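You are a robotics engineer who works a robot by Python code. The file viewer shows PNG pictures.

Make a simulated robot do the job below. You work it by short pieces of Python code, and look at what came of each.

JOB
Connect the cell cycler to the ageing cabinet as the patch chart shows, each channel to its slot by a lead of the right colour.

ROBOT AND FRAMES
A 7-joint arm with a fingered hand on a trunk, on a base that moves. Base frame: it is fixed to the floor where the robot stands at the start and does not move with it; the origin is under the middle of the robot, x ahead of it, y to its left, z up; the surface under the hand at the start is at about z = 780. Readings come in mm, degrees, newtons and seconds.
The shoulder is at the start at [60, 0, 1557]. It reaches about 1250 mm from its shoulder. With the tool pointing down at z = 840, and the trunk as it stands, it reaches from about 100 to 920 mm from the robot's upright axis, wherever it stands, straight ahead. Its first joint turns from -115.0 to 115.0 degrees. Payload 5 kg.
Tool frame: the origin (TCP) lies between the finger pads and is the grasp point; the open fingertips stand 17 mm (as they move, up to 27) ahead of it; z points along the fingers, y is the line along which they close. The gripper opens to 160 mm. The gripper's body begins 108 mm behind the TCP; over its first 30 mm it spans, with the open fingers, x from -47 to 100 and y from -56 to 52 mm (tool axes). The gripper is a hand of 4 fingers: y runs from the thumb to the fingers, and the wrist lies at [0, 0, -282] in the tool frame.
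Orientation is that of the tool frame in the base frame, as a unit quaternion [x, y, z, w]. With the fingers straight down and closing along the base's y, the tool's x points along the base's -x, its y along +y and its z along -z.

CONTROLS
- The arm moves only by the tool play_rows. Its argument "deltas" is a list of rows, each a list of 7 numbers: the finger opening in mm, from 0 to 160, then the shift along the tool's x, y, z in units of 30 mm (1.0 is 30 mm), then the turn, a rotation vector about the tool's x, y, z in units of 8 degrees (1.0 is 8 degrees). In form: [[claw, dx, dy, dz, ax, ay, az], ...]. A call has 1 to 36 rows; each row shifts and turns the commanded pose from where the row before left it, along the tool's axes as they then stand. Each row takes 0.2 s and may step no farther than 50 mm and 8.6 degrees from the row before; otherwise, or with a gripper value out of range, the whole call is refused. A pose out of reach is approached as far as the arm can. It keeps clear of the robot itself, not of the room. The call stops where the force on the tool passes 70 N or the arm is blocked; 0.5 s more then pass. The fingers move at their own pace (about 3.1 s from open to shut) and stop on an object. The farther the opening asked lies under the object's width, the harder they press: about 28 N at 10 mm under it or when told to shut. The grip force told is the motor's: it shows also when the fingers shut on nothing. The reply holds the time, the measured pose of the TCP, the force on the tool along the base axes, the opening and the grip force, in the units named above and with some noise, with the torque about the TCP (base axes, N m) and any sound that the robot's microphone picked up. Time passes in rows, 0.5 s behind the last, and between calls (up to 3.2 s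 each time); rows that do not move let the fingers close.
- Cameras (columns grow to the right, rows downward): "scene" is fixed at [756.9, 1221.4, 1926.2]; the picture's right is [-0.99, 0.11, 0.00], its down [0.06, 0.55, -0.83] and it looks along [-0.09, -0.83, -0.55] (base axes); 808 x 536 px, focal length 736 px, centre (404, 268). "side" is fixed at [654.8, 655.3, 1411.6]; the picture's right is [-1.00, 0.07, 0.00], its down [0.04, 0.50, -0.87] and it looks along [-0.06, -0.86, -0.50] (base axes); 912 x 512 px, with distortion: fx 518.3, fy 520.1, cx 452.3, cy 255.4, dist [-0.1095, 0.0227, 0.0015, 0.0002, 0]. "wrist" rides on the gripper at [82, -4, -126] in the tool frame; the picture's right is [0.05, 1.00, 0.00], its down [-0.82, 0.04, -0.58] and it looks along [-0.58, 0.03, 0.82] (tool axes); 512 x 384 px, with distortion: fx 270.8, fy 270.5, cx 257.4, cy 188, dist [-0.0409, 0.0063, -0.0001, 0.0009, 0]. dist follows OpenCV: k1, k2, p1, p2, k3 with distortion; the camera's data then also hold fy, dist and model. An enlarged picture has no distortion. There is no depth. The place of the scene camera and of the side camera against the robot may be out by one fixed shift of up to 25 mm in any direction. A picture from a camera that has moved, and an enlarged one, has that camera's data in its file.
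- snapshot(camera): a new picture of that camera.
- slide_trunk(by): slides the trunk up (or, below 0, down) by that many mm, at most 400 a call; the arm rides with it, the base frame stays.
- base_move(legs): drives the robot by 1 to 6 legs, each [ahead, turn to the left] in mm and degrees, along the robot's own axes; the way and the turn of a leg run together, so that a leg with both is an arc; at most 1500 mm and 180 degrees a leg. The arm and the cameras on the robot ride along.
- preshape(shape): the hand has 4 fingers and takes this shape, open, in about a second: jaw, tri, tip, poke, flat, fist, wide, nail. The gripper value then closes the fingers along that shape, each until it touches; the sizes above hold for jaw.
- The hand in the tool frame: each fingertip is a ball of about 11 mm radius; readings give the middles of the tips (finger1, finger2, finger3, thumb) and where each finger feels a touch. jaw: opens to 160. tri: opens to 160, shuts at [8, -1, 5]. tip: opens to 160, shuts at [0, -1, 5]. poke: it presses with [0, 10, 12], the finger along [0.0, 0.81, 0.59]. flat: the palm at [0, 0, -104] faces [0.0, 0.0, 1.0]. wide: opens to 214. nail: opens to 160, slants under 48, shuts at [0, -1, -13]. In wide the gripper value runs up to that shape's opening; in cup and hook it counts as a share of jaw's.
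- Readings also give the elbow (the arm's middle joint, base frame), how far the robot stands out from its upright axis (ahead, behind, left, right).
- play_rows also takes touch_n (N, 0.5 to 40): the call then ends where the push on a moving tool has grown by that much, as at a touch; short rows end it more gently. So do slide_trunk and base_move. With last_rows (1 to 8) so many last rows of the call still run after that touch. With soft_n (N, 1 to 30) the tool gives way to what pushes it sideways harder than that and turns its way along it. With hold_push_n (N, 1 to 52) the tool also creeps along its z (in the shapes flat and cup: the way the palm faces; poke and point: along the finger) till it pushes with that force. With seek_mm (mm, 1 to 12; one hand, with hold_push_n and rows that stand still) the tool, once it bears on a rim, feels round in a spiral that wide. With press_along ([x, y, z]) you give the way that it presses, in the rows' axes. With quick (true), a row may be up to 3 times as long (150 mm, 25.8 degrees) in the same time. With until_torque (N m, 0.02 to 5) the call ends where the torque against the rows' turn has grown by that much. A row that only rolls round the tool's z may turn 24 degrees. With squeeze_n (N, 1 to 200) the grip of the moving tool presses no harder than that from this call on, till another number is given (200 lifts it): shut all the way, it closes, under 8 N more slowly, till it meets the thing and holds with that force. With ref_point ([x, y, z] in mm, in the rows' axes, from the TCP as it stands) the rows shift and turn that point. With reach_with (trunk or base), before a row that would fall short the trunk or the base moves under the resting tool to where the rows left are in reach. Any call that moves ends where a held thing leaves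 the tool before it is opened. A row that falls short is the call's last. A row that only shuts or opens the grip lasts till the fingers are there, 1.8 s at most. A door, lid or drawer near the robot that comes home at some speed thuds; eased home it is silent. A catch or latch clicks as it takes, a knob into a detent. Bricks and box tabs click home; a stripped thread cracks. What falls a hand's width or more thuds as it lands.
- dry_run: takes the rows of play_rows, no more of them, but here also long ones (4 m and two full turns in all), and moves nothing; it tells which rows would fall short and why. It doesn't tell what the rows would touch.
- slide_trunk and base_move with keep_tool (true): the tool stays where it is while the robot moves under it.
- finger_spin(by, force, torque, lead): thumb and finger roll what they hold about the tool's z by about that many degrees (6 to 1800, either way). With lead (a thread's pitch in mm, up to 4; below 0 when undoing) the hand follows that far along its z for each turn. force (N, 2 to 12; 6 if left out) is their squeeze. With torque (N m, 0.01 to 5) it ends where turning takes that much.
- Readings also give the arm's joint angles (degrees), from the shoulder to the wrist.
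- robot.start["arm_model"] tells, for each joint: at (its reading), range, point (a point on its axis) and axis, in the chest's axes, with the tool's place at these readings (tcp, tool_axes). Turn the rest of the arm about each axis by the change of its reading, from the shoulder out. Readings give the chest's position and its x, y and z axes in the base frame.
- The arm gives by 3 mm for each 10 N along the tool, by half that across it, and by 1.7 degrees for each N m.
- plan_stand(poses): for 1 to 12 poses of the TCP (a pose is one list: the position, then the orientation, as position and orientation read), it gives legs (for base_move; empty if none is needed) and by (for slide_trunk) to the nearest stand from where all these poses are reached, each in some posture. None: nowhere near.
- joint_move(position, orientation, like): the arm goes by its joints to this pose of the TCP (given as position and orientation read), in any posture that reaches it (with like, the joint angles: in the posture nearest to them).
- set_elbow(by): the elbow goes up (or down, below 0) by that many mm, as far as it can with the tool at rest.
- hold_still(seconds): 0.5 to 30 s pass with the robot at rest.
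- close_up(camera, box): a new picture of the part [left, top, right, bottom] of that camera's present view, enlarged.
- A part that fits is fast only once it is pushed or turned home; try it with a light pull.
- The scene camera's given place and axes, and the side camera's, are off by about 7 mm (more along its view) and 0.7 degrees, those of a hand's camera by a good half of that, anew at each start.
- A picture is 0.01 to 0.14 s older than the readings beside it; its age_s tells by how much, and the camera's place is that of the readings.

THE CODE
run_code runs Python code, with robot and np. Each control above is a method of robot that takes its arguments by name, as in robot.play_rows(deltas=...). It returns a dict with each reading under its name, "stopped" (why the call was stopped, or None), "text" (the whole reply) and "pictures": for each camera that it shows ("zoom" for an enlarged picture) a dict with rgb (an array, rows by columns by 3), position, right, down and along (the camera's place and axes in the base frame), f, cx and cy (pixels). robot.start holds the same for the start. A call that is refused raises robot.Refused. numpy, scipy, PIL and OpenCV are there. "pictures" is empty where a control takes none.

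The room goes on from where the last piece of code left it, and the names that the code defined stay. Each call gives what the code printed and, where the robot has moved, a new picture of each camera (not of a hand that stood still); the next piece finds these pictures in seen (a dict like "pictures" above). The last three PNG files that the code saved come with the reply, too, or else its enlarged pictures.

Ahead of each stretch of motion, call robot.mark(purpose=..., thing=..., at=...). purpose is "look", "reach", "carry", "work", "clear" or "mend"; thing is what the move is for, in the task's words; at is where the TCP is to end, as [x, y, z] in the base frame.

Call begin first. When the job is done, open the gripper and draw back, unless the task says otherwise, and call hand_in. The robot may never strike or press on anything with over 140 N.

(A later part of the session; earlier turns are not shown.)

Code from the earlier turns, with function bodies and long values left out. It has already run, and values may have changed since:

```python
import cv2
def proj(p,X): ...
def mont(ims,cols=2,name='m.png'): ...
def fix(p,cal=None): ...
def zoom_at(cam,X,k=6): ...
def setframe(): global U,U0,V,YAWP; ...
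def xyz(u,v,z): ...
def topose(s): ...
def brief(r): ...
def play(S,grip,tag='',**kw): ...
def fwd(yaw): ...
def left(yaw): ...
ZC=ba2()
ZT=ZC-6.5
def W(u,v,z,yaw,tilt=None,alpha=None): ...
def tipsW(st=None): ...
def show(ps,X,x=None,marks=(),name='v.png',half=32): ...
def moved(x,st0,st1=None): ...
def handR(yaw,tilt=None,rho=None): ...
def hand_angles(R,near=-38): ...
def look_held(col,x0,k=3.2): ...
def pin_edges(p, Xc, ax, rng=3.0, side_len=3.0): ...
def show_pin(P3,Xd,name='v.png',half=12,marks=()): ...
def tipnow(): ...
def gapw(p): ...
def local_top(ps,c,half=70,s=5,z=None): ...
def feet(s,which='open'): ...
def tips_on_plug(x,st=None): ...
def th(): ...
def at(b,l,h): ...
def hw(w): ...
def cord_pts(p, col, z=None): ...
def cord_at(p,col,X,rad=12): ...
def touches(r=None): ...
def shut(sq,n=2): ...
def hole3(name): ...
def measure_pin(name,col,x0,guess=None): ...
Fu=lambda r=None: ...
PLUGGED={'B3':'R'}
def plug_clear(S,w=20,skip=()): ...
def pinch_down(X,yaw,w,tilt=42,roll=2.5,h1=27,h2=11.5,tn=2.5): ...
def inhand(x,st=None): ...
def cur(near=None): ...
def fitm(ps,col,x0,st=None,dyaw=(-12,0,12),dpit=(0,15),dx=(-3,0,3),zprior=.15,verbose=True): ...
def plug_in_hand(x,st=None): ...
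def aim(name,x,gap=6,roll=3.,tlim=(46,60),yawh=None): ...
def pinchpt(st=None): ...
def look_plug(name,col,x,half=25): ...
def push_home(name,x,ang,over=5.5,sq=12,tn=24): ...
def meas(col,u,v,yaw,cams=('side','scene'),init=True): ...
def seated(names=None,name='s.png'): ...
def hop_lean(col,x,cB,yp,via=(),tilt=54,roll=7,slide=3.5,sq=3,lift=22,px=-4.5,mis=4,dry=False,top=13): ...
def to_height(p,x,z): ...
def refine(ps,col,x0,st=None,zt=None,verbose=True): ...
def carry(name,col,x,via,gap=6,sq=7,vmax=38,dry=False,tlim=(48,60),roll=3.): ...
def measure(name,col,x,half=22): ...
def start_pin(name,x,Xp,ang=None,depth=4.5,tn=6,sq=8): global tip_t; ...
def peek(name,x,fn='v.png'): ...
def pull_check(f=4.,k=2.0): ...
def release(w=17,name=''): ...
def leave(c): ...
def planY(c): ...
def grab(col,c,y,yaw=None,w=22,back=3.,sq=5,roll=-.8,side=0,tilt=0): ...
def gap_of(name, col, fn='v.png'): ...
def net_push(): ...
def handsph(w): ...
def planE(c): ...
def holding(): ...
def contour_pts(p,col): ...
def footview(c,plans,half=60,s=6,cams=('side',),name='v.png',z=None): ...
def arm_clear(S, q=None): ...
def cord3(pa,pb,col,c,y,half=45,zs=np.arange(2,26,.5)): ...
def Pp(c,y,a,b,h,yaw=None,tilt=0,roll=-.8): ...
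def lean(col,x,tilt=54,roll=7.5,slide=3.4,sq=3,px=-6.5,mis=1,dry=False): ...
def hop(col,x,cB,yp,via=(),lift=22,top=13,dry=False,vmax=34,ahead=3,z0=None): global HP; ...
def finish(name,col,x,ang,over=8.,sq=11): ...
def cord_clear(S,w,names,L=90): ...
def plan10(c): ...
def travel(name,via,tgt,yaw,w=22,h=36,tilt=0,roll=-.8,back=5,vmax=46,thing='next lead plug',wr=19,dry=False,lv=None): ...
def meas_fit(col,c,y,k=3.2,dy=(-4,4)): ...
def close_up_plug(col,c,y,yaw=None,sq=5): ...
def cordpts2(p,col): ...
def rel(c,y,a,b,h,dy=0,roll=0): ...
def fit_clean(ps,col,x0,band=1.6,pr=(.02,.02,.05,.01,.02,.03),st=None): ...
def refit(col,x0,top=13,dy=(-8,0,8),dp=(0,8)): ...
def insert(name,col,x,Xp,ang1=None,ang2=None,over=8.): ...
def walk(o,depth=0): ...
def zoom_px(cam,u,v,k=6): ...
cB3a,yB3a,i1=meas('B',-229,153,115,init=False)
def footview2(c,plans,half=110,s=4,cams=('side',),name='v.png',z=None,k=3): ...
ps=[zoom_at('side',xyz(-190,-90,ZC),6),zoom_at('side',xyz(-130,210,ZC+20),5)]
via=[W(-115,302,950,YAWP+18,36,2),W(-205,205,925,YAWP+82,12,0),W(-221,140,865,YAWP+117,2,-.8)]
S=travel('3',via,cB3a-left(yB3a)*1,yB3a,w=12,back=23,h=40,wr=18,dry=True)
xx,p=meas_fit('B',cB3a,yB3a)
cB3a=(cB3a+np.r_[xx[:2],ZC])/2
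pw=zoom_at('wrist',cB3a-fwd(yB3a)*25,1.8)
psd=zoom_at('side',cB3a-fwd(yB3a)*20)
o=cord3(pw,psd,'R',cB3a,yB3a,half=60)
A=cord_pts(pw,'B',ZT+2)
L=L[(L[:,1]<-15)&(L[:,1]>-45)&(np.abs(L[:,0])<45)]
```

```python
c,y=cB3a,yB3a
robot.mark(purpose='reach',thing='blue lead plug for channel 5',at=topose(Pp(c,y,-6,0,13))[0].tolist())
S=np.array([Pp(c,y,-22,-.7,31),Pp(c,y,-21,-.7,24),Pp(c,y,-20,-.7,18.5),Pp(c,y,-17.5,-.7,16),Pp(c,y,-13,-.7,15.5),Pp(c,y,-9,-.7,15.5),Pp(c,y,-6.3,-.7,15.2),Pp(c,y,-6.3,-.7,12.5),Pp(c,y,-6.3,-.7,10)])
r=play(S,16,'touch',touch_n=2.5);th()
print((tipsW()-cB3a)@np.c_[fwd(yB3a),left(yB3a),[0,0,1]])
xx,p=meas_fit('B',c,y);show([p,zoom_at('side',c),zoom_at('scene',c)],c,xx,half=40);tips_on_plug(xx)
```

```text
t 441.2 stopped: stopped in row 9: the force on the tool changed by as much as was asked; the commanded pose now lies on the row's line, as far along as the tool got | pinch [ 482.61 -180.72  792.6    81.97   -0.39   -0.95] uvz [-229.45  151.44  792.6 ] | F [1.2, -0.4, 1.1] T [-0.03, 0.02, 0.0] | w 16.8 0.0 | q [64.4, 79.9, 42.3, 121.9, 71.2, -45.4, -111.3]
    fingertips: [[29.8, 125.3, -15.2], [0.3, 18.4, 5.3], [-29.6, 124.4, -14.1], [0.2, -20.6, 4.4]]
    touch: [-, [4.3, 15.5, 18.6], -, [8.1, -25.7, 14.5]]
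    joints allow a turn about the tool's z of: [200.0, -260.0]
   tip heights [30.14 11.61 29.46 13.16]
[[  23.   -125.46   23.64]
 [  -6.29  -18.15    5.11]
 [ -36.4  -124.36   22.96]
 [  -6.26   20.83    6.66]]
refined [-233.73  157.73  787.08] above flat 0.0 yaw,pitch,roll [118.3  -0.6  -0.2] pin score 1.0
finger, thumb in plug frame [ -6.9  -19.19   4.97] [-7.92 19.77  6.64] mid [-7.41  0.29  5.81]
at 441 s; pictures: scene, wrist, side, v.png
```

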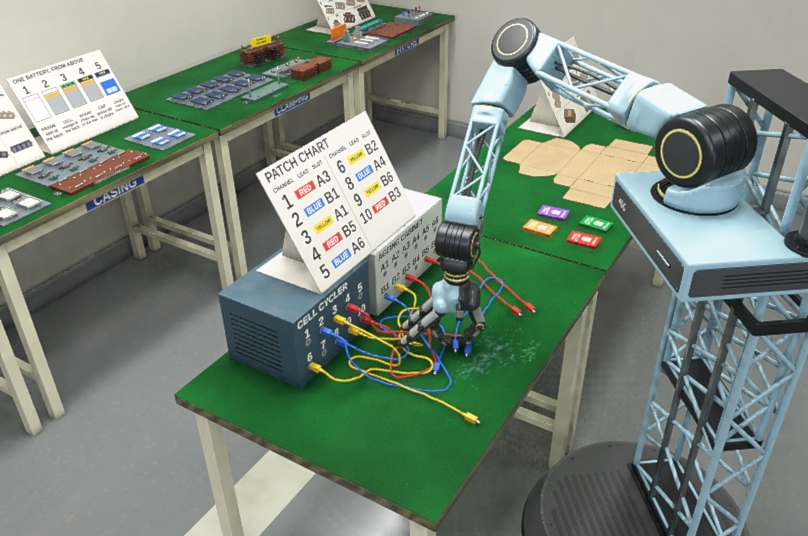

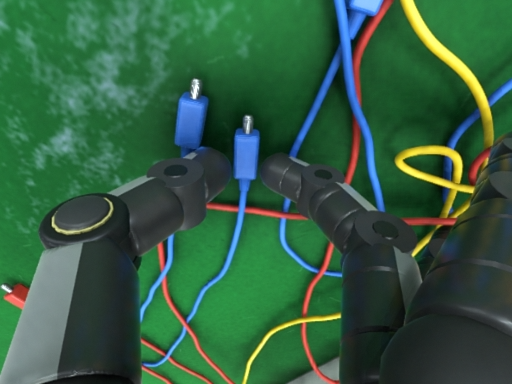

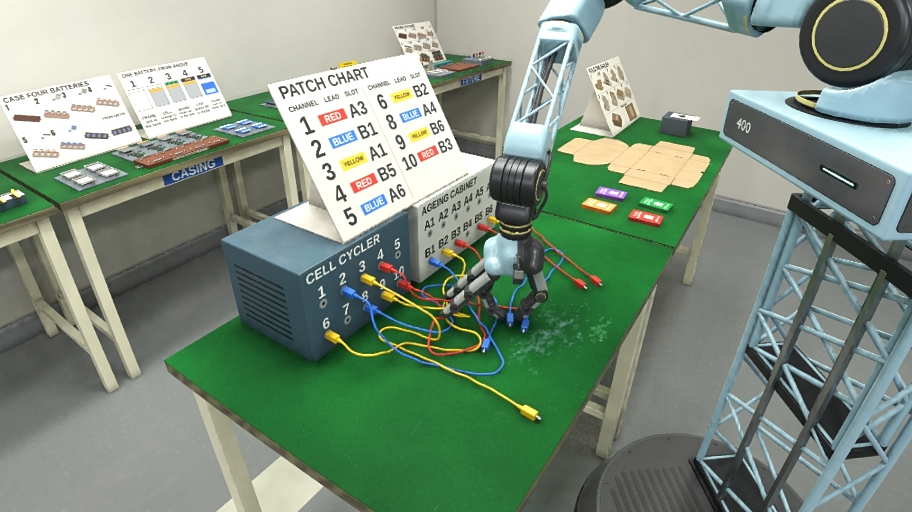

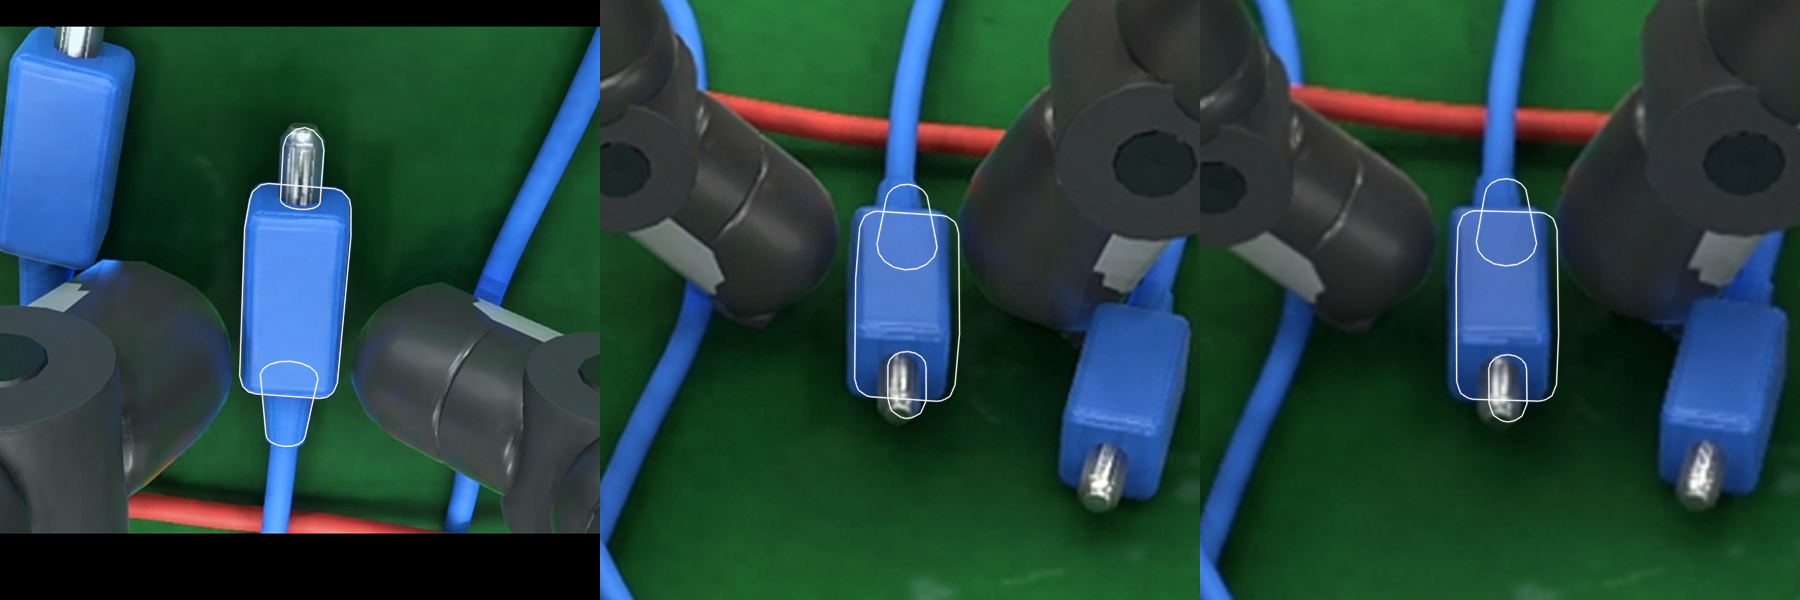

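```python
xA=close_up_plug('B',xx[:3],xx[3],cur(y)[3])
cB3b,yB3b,i2=meas('B',-264,162,110,init=False);mont(i2,2,'m.png')
```

```text
t 442.5 stopped: None | pinch [ 484.43 -181.41  793.7    81.97   -0.22   -0.8 ] uvz [-227.59  152.    793.7 ] | F [0.0, 0.8, -0.4] T [0.0, 0.0, 0.03] | w 10.0 4.9 | q [64.4, 79.9, 42.3, 122.0, 71.2, -45.3, -111.2]
    mean force: [0.56, 0.09, 1.8]
    fingertips: [[29.7, 113.1, -4.5], [0.0, 15.1, 6.5], [-30.1, 112.2, -3.3], [0.2, -17.3, 4.3]]
    touch: [-, [-0.6, 7.5, 6.8], -, [-0.6, -6.0, 2.9]]
    joints allow a turn about the tool's z of: [200.0, -260.0]
   tip heights [21.13 11.61 20.17 14.26]
holding True
refined [-231.44  157.91  787.08] above flat 0.0 yaw,pitch,roll [118.4  -0.8   3.2] pin score 1.0
finger, thumb in plug frame [ -6.78 -15.35   5.88] [-7.29 17.11  6.73] mid [-7.04  0.88  6.3 ]
mismatch -1.2
plug [ 457.84 -151.87  787.08] 70.6 res 0.15 uvz [-266.68  159.17  787.08]
   rel yaw 108.2
at 443 s; pictures: scene, wrist, side, v.png, m.png
```

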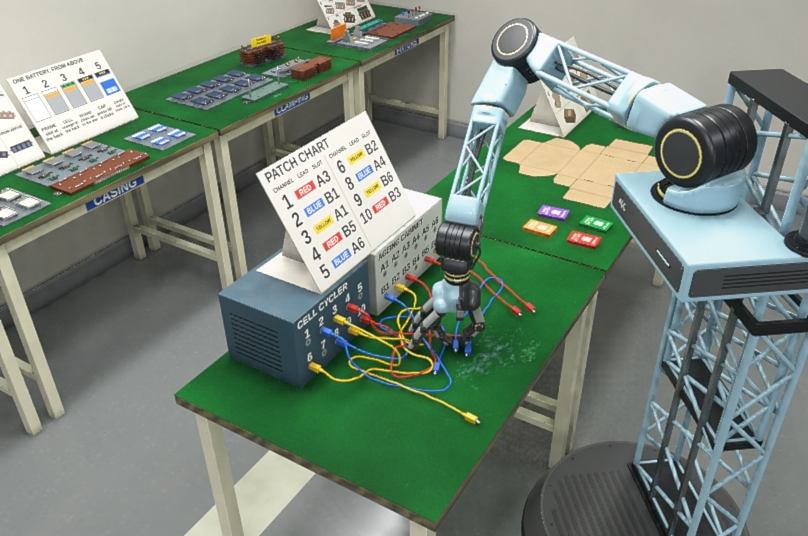

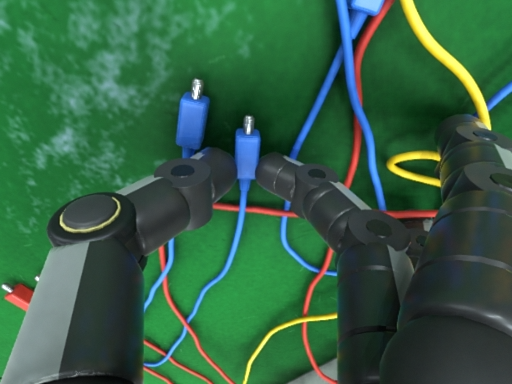

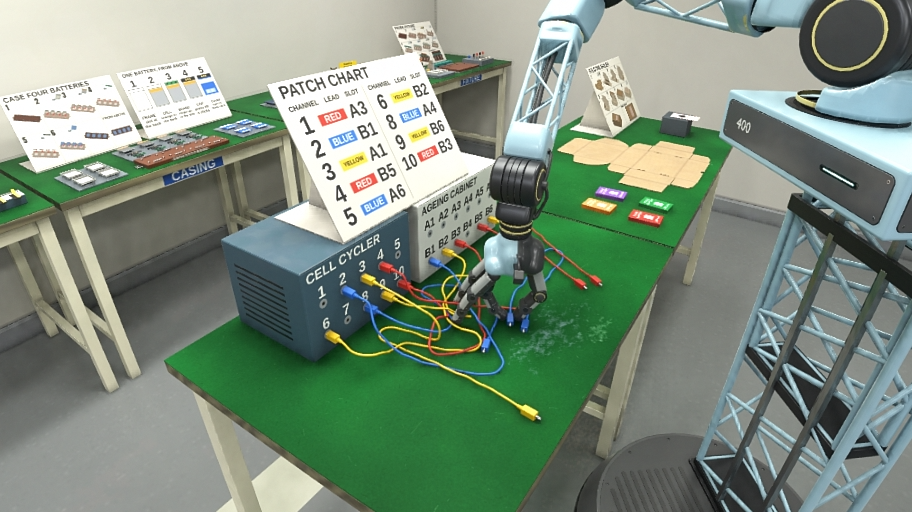

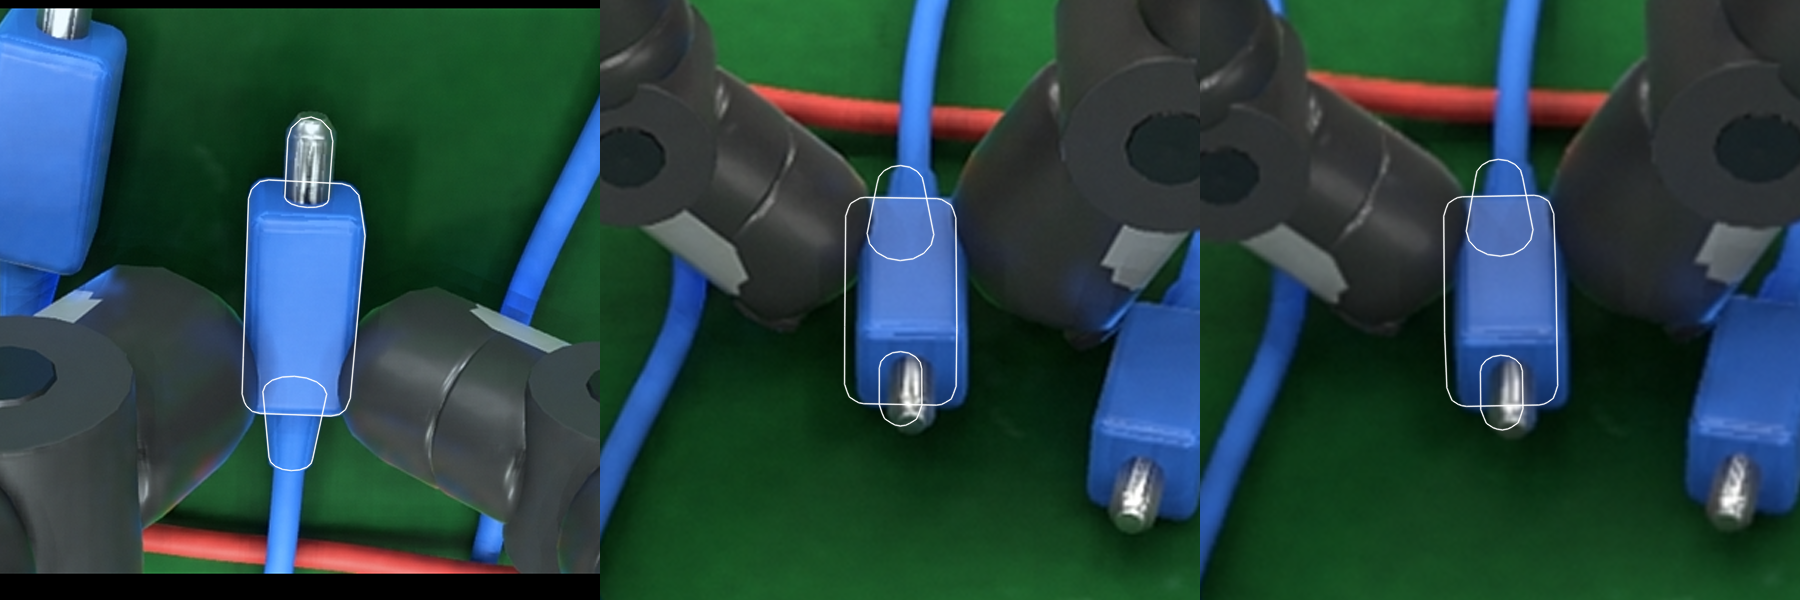

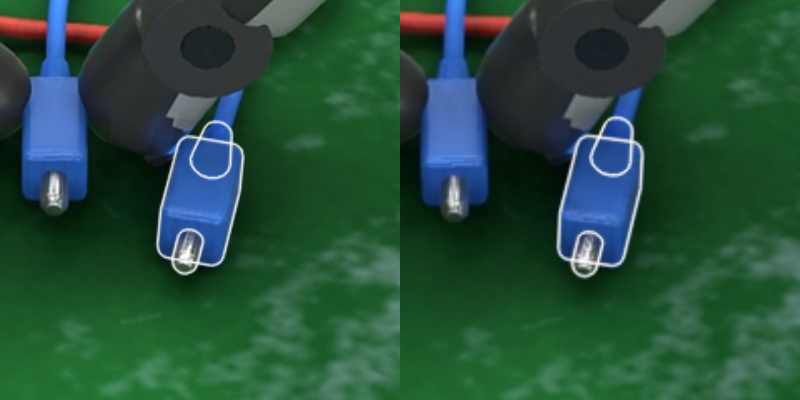

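```python
xA[4:]=0;xA[:3]+=left(xA[3])*.7
c0=cur(xA[3]);yp=YAWP+112
v1=rel(c0,xA[3],6,9,21,-2,0)
S=hop('B',xA,cB3b,yp,via=[v1],ahead=4,dry=True);print((S[:,:3]-c0[:3])@np.c_[fwd(xA[3]),left(xA[3]),[0,0,1]])
x=hop('B',xA,cB3b,yp,via=[v1],ahead=4)
print(x,cur(yp))
```

```text
rows 4 clear [105.64 177.86  10.18] plugged 78.0
every row is in reach
fingertips at the last pose, as now bent (base frame): [[565.0, -151.0, 812.0], [472.0, -158.0, 806.0], [551.0, -209.0, 812.0], [441.0, -150.0, 808.0]]
[[ 1.62  2.18  9.85]
 [ 8.94 13.04 20.96]
 [19.54 26.72 19.99]
 [21.67 29.64 13.3 ]]
rows 4 clear [105.64 177.86  10.18] plugged 78.0
t 444.2 stopped: None | pinch [ 456.9  -155.1   806.7    76.03    0.      0.  ] uvz [-265.46  156.04  806.7 ] | F [-0.3, 0.3, -0.1] T [-0.02, -0.02, -0.01] | w 10.0 5.3 | q [66.0, 80.2, 43.6, 127.5, 66.3, -47.9, -99.5]
    fingertips: [[30.1, 98.8, 2.5], [0.0, 15.1, 6.5], [-30.3, 99.7, 2.3], [0.2, -17.3, 4.3]]
    touch: [-, [-0.8, 6.4, 6.1], -, [0.1, -6.5, 4.3]]
    joints allow a turn about the tool's z of: [170.0, -270.0]
   tip heights [28.82 24.82 29.02 27.02]
refined [-268.63  162.57  800.28] above flat 13.2 yaw,pitch,roll [112.    2.    1.1] pin score 1.0
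finger, thumb in plug frame [ -6.62 -15.48   5.66] [-7.27 16.95  7.25] mid [-6.95  0.74  6.46]
off the support (along, left) [-0.1  1. ] z err -0.3
[ 458.38 -147.99  800.28   74.4     2.03    1.11] [ 456.9  -155.1   806.7    76.03    0.      0.  ]
at 444 s; pictures: scene, wrist, side, v.png
```

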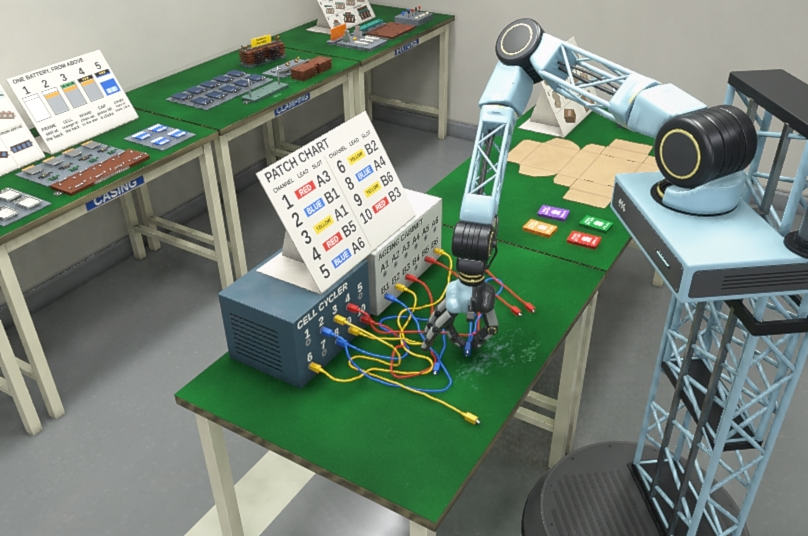

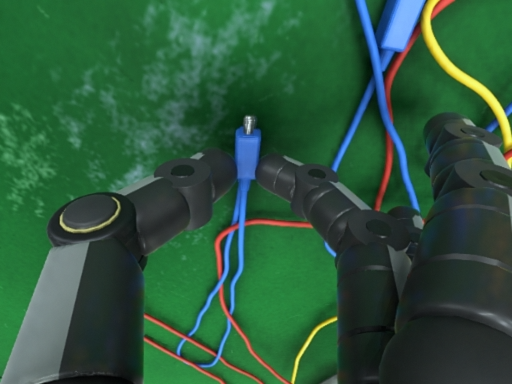

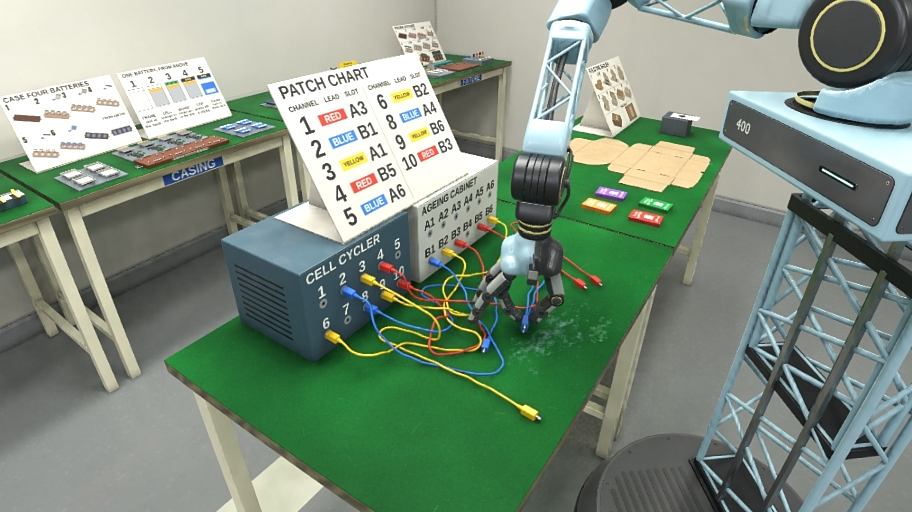

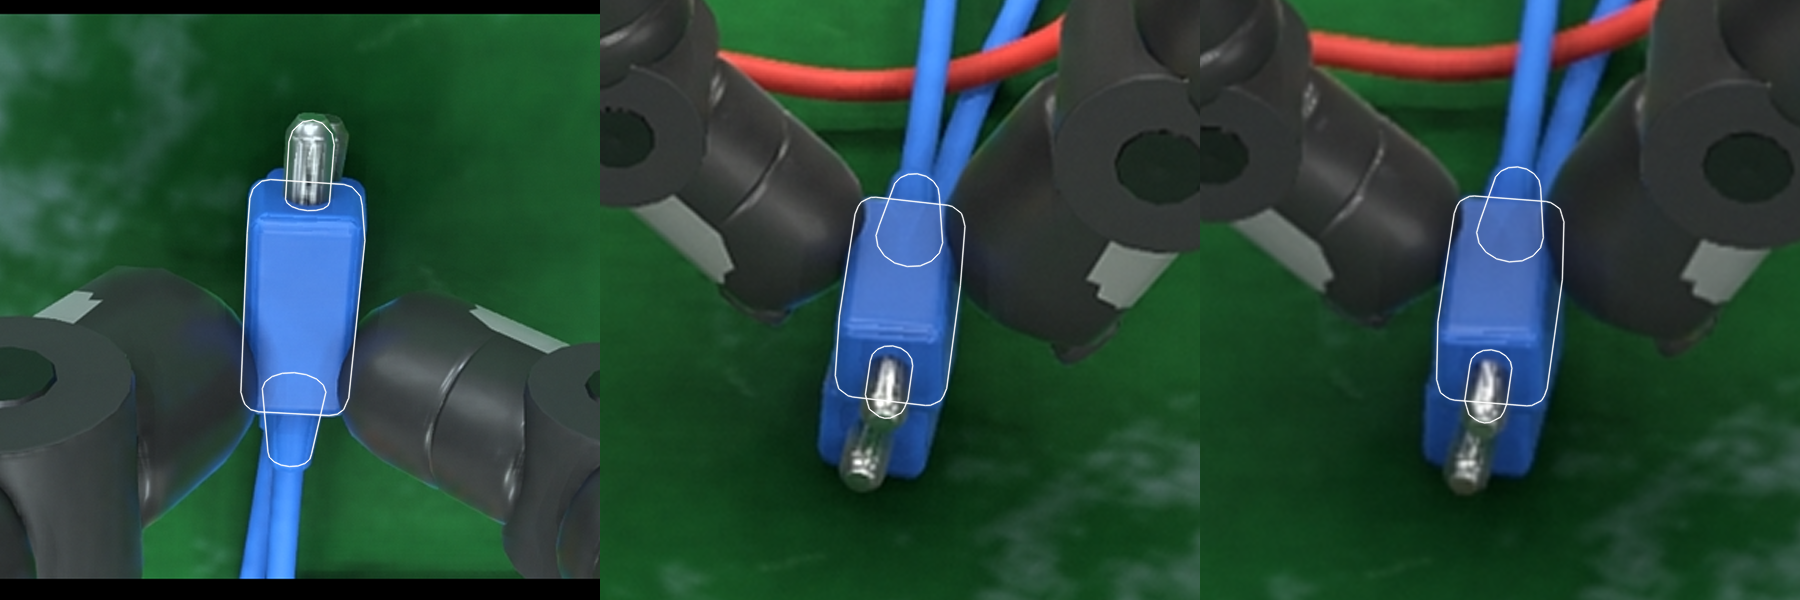

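```python
x[4:]=0;xH=x.copy()
x=lean('B',xH,px=-6.7,mis=.5,roll=8,slide=3.6)
print(x,cur(x[3]))
```

```text
clear [150.93 165.63   2.52] plugged 126.0
t 446.9 stopped: None | pinch [ 457.27 -154.28  802.87   73.79   53.95    7.8 ] uvz [-265.66  156.92  802.87] | F [0.0, 0.1, 0.3] T [-0.02, -0.03, 0.01] | w 9.0 3.1 | q [61.4, 78.3, 11.2, 109.7, 53.0, 40.9, -99.0]
    fingertips: [[30.2, 110.2, -4.1], [0.3, 13.1, 5.9], [-29.9, 110.2, -4.6], [-0.1, -16.3, 4.2]]
    touch: [-, [0.0, 6.7, 4.8], -, [-0.5, -6.3, 5.1]]
    joints allow a turn about the tool's z of: [280.0, -160.0]
   tip heights [66.86 23.9  19.01 20.58]
holding True
refined [-268.61  164.33  800.28] above flat 13.2 yaw,pitch,roll [113.   -0.3  -2.9] pin score 1.0
finger, thumb in plug frame [ -7.61 -13.03   3.5 ] [-8.4  16.35  1.67] mid [-8.    1.66  2.59]
mismatch 1.6
[ 459.46 -146.61  800.28   75.37   -0.28   -2.93] [ 457.27 -154.28  802.87   73.79   53.95    7.8 ]
at 447 s; pictures: scene, wrist, side, v.png
```

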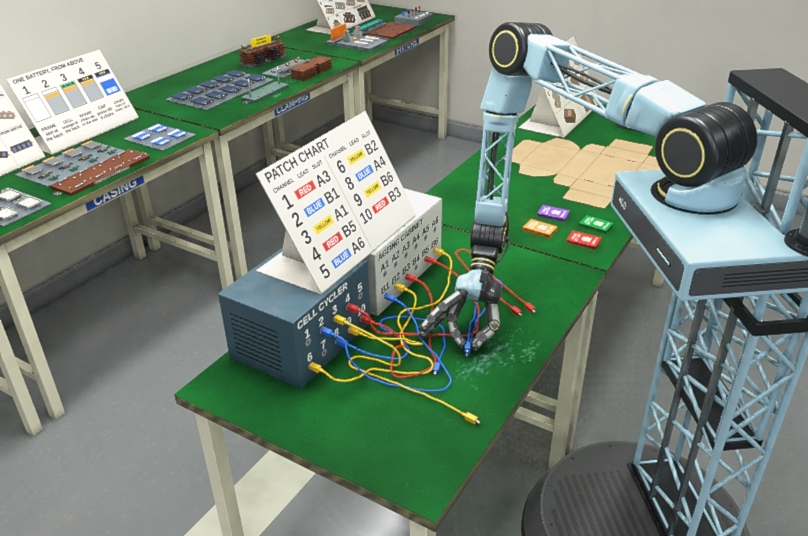

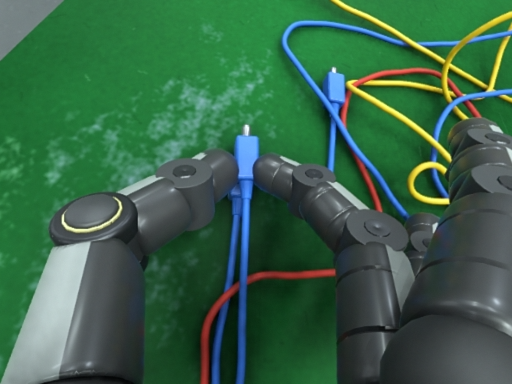

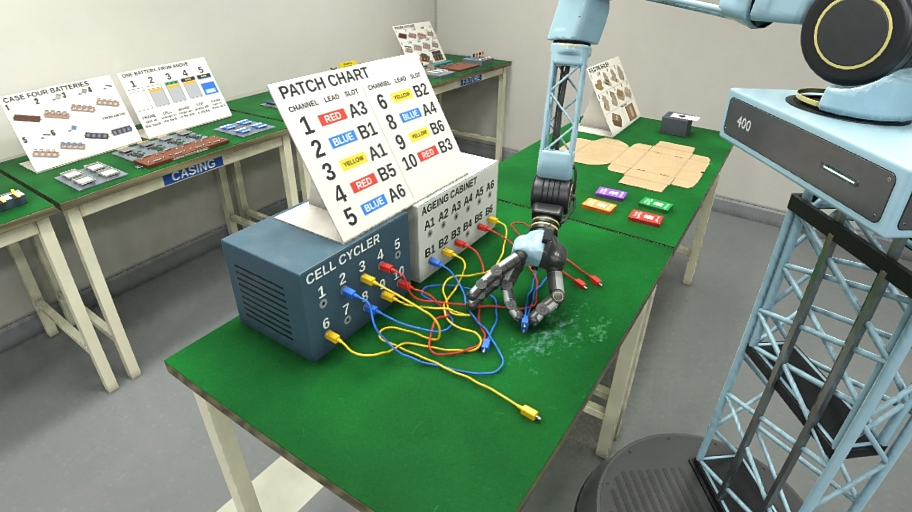

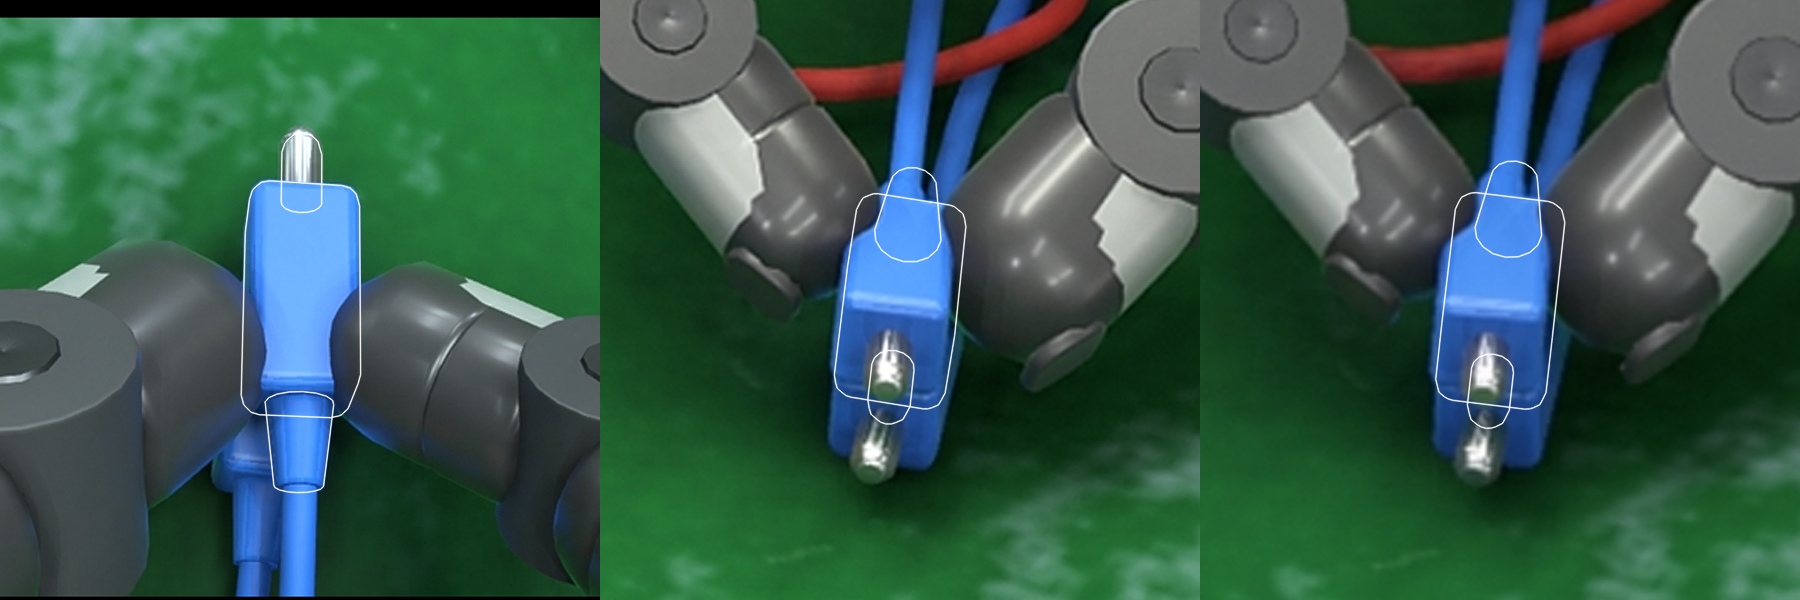

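```python
x1=x.copy();x1[4]=5.5;x1[2]=801.0;x1[:3]+=-fwd(x[3])*.9-left(x[3])*.4;x1[5]=-3
ps=[zoom_at('wrist',x1[:3],3.2),zoom_at('side',x1[:3]),zoom_at('scene',x1[:3])]
show(ps,x1[:3],x1,half=36);tips_on_plug(x1)
via=[W(-245,165,855,YAWP+95,54,8),W(-180,195,900,YAWP+45,52,6),W(-110,217,905,YAWP+6,50,4)]
S=carry('5','B',x1,via,gap=6.5,roll=3,dry=True,tlim=(47,60))
print(cord_clear(S,10,['3','4','10','B1','B2']))
```

```text
finger, thumb in plug frame [ -6.33 -12.63   3.45] [-7.44 16.75  1.75] mid [-6.88  2.06  2.6 ]
aim: tilt 48.5 hand yaw -2.5 plug yaw -1.7 pitch 0.2 pinch [-36.  221.1 893. ]
19 [16.29 48.33 21.85] plugged 13.0
[66. 70. 66. 61. 61. 63. 66. 71. 75. 78. 80. 83. 80. 68. 53. 37. 23. 13.  9.]
at 447 s; pictures: scene, wrist, side, v.png
```

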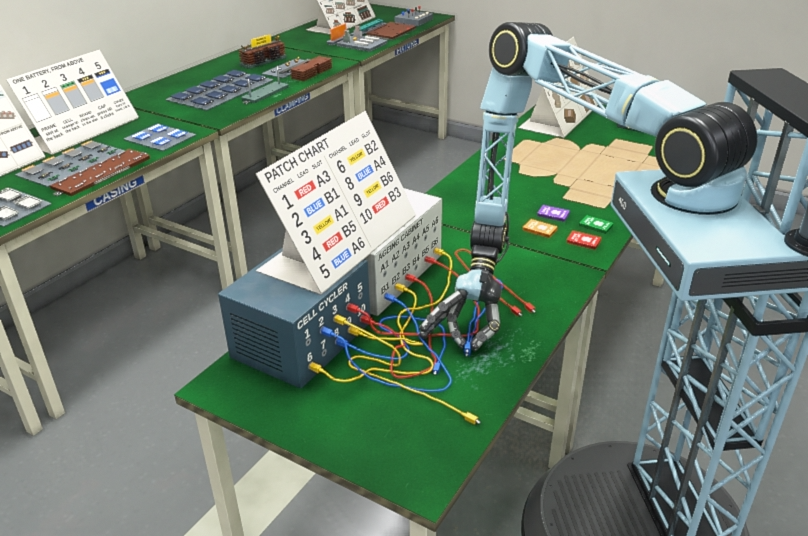

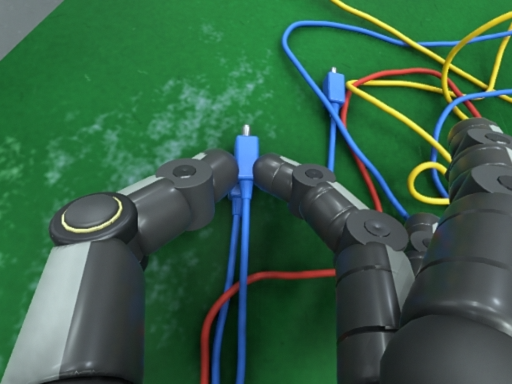

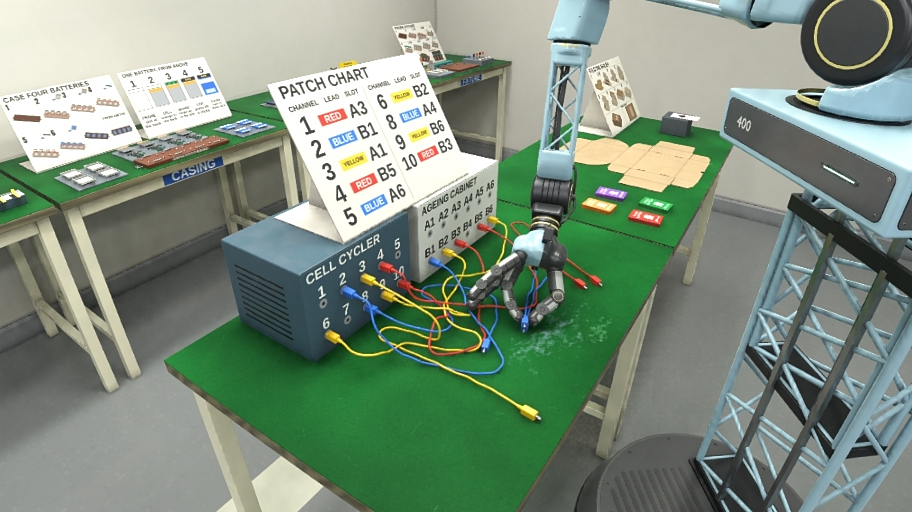

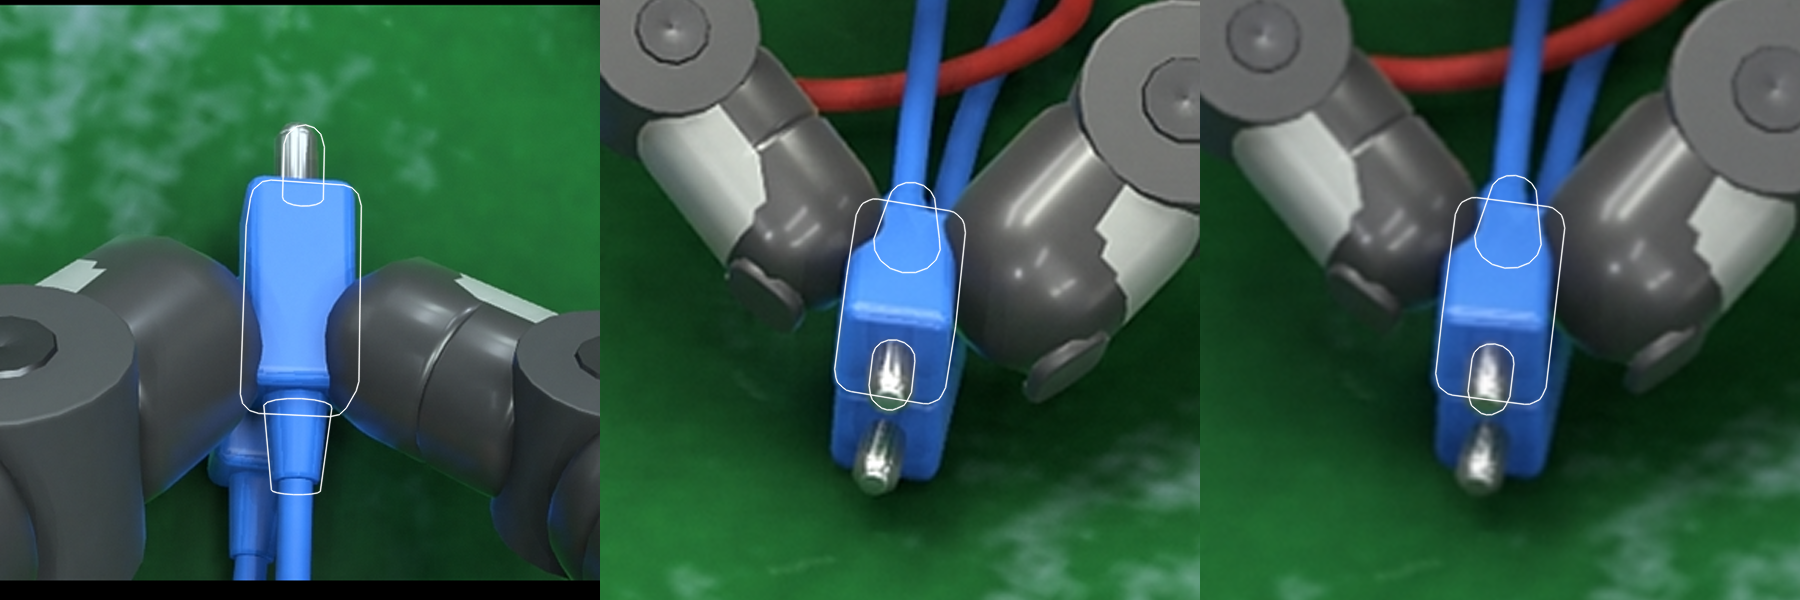

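```python
x,Xp=carry('5','B',x1,via,gap=6.5,roll=3,tlim=(47,60))
```

```text
aim: tilt 48.5 hand yaw -2.5 plug yaw -1.7 pitch 0.2 pinch [-36.  221.1 893. ]
19 [16.29 48.33 21.85] plugged 13.0
t 454.1 stopped: None | pinch [ 678.25 -244.58  894.37  -40.41   48.67    3.17] uvz [-35.51 220.28 894.37] | F [1.2, 0.1, -0.3] T [-0.03, -0.04, 0.0] | w 8.2 7.4 | q [73.0, 106.4, 63.8, 121.3, 13.8, -87.9, 10.6]
    fingertips: [[30.3, 94.7, 3.3], [-0.5, 12.2, 6.1], [-30.4, 95.3, 4.6], [0.1, -15.2, 2.8]]
    touch: [-, [0.8, 6.4, 5.2], -, [-0.3, -5.6, 3.6]]
    joints allow a turn about the tool's z of: [0.0, -360.0]
holding True F uvz [ 0.89  0.81 -0.3 ]
pin centre - hole [-7.9   1.68  0.95] yaw,pitch [ 1.4 -5.4] dt -1.6 each [-5.  -1.6] [ 0. 38.] [0, 61] view off [ 0.  -0.2  0. ]
finger, thumb in plug frame [ -8.23 -12.83   0.41] [-8.42 14.77  0.58] mid [-8.32  0.97  0.5 ]
at 454 s; pictures: scene, wrist, side, v.png
```

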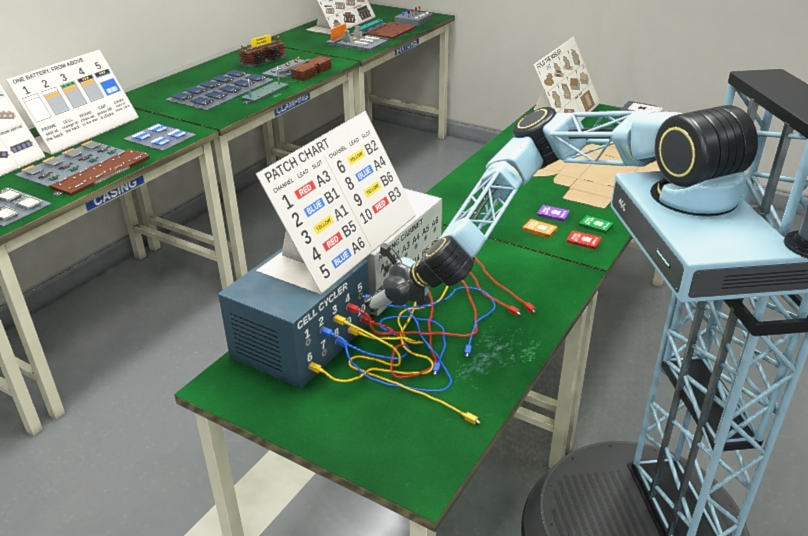

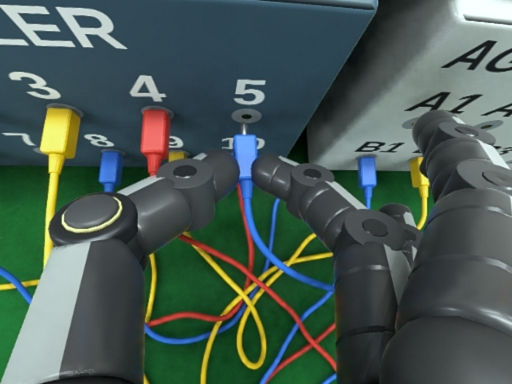

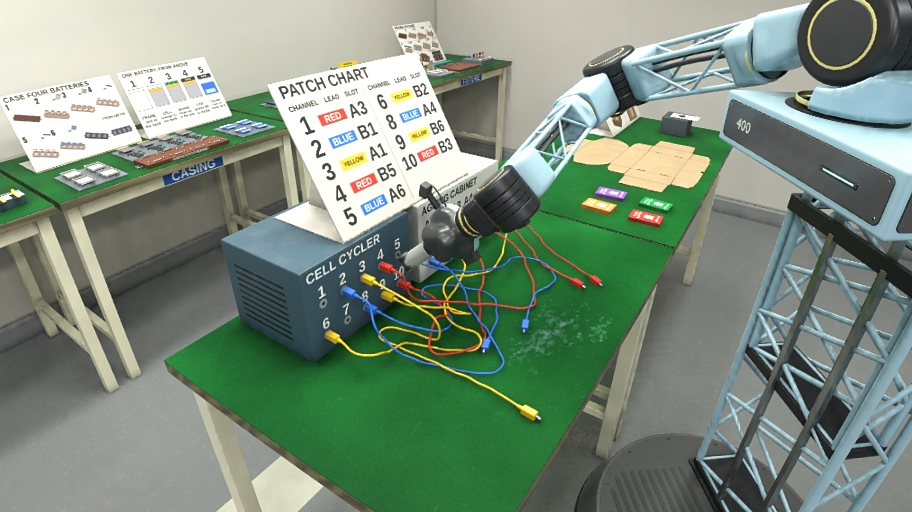

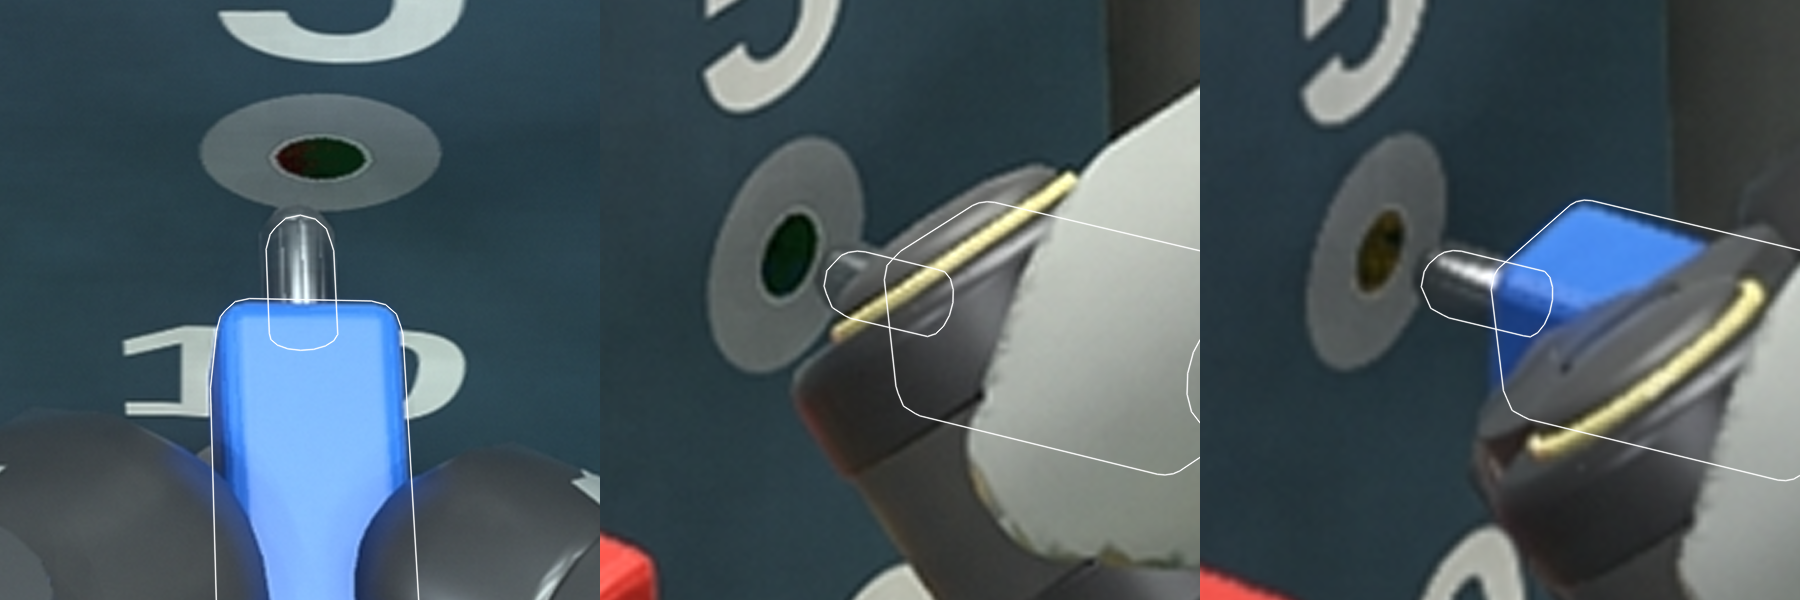

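```python
Xp=Xp+np.array([0,0,.3])+U*.2
x[4]=-3.5
x,ok=insert('5','B',x,Xp,[YAWP-4.5,51,3],[YAWP-5.5,51,3]);print(ok,PLUGGED)
```

```text
t 455.0 stopped: None | pinch [ 680.11 -247.72  890.44  -42.08   51.07    2.5 ] uvz [-32.12 218.93 890.44] | F [-0.2, 0.4, 0.7] T [0.04, -0.02, 0.02] | w 8.2 7.1 | q [72.4, 107.3, 63.0, 120.5, 10.6, -89.5, 12.9]
    fingertips: [[30.3, 94.7, 3.3], [-0.5, 12.2, 6.1], [-30.4, 95.3, 4.6], [0.1, -15.2, 2.8]]
    touch: [-, [0.2, 7.1, 5.2], -, [0.2, -5.8, 4.4]]
    joints allow a turn about the tool's z of: [0.0, -360.0]
tip-hole [-1.61 -0.42 -1.54]
t 456.4 stopped: None | pinch [ 684.06 -249.75  892.22  -42.16   50.85    3.35] uvz [-27.75 219.73 892.22] | F [-2.8, 2.3, -0.5] T [0.02, 0.04, -0.01] | w 7.8 8.1 | q [71.9, 107.0, 63.4, 119.9, 11.5, -89.6, 12.3]
    fingertips: [[30.3, 94.7, 3.3], [-0.5, 12.2, 6.1], [-30.4, 95.3, 4.6], [0.1, -15.2, 2.8]]
    touch: [-, [-0.1, 6.9, 4.9], -, [0.1, -6.5, 3.7]]
    joints allow a turn about the tool's z of: [0.0, -360.0]
F uvz [-3.62  0.11 -0.5 ] tip-hole (rigid) [2.76 0.32 0.08] spare u -6.5
side [ 0.   -0.13 -0.33] go 14.0
t 457.8 stopped: None | pinch [ 691.74 -253.57  893.32  -42.94   50.88    2.98] uvz [-19.34 221.39 893.32] | F [-13.5, 7.5, 0.9] T [0.01, 0.03, -0.07] | w 7.6 10.9 | q [71.5, 107.0, 64.0, 118.7, 12.0, -89.2, 12.5]
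    fingertips: [[30.3, 94.7, 3.3], [0.4, 12.9, 4.6], [-30.4, 95.3, 4.6], [-0.8, -14.2, 3.5]]
    touch: [[35.5, 94.1, 10.9], [-0.5, 8.1, 5.5], -, [-0.6, -5.3, 3.9]]
    joints allow a turn about the tool's z of: [0.0, -360.0]
    heard: snap
F uvz [-15.27  -2.3    0.9 ]
net 14.9
t 458.5 stopped: None | pinch [ 688.76 -253.47  891.74  -42.89   51.18    2.75] uvz [-21.75 219.65 891.74] | F [4.5, -3.2, 0.4] T [0.01, 0.0, 0.03] | w 5.7 10.4 | q [71.6, 106.9, 63.7, 119.2, 11.6, -89.5, 12.9]
    fingertips: [[30.3, 94.7, 3.3], [0.0, 12.2, 5.9], [-30.4, 95.3, 4.6], [-0.4, -15.0, 3.2]]
    touch: [-, [0.4, 6.5, 5.0], -, [0.4, -6.2, 4.8]]
    joints allow a turn about the tool's z of: [0.0, -360.0]
pull 10.8 F uvz [5.52 0.21 0.4 ] hand moved [-2.4 -1.7 -1.6] k 1.92
True {'B3': 'R', '10': 'R', 'B2': 'Y', '6': 'Y', 'B6': 'Y', '9': 'Y', '8': 'B', 'B1': 'B', 'B5': 'R', '4': 'R', '2': 'B', '3': 'Y', '5': 'B'}
at 459 s; pictures: scene, wrist, side, m.png, v.png
```

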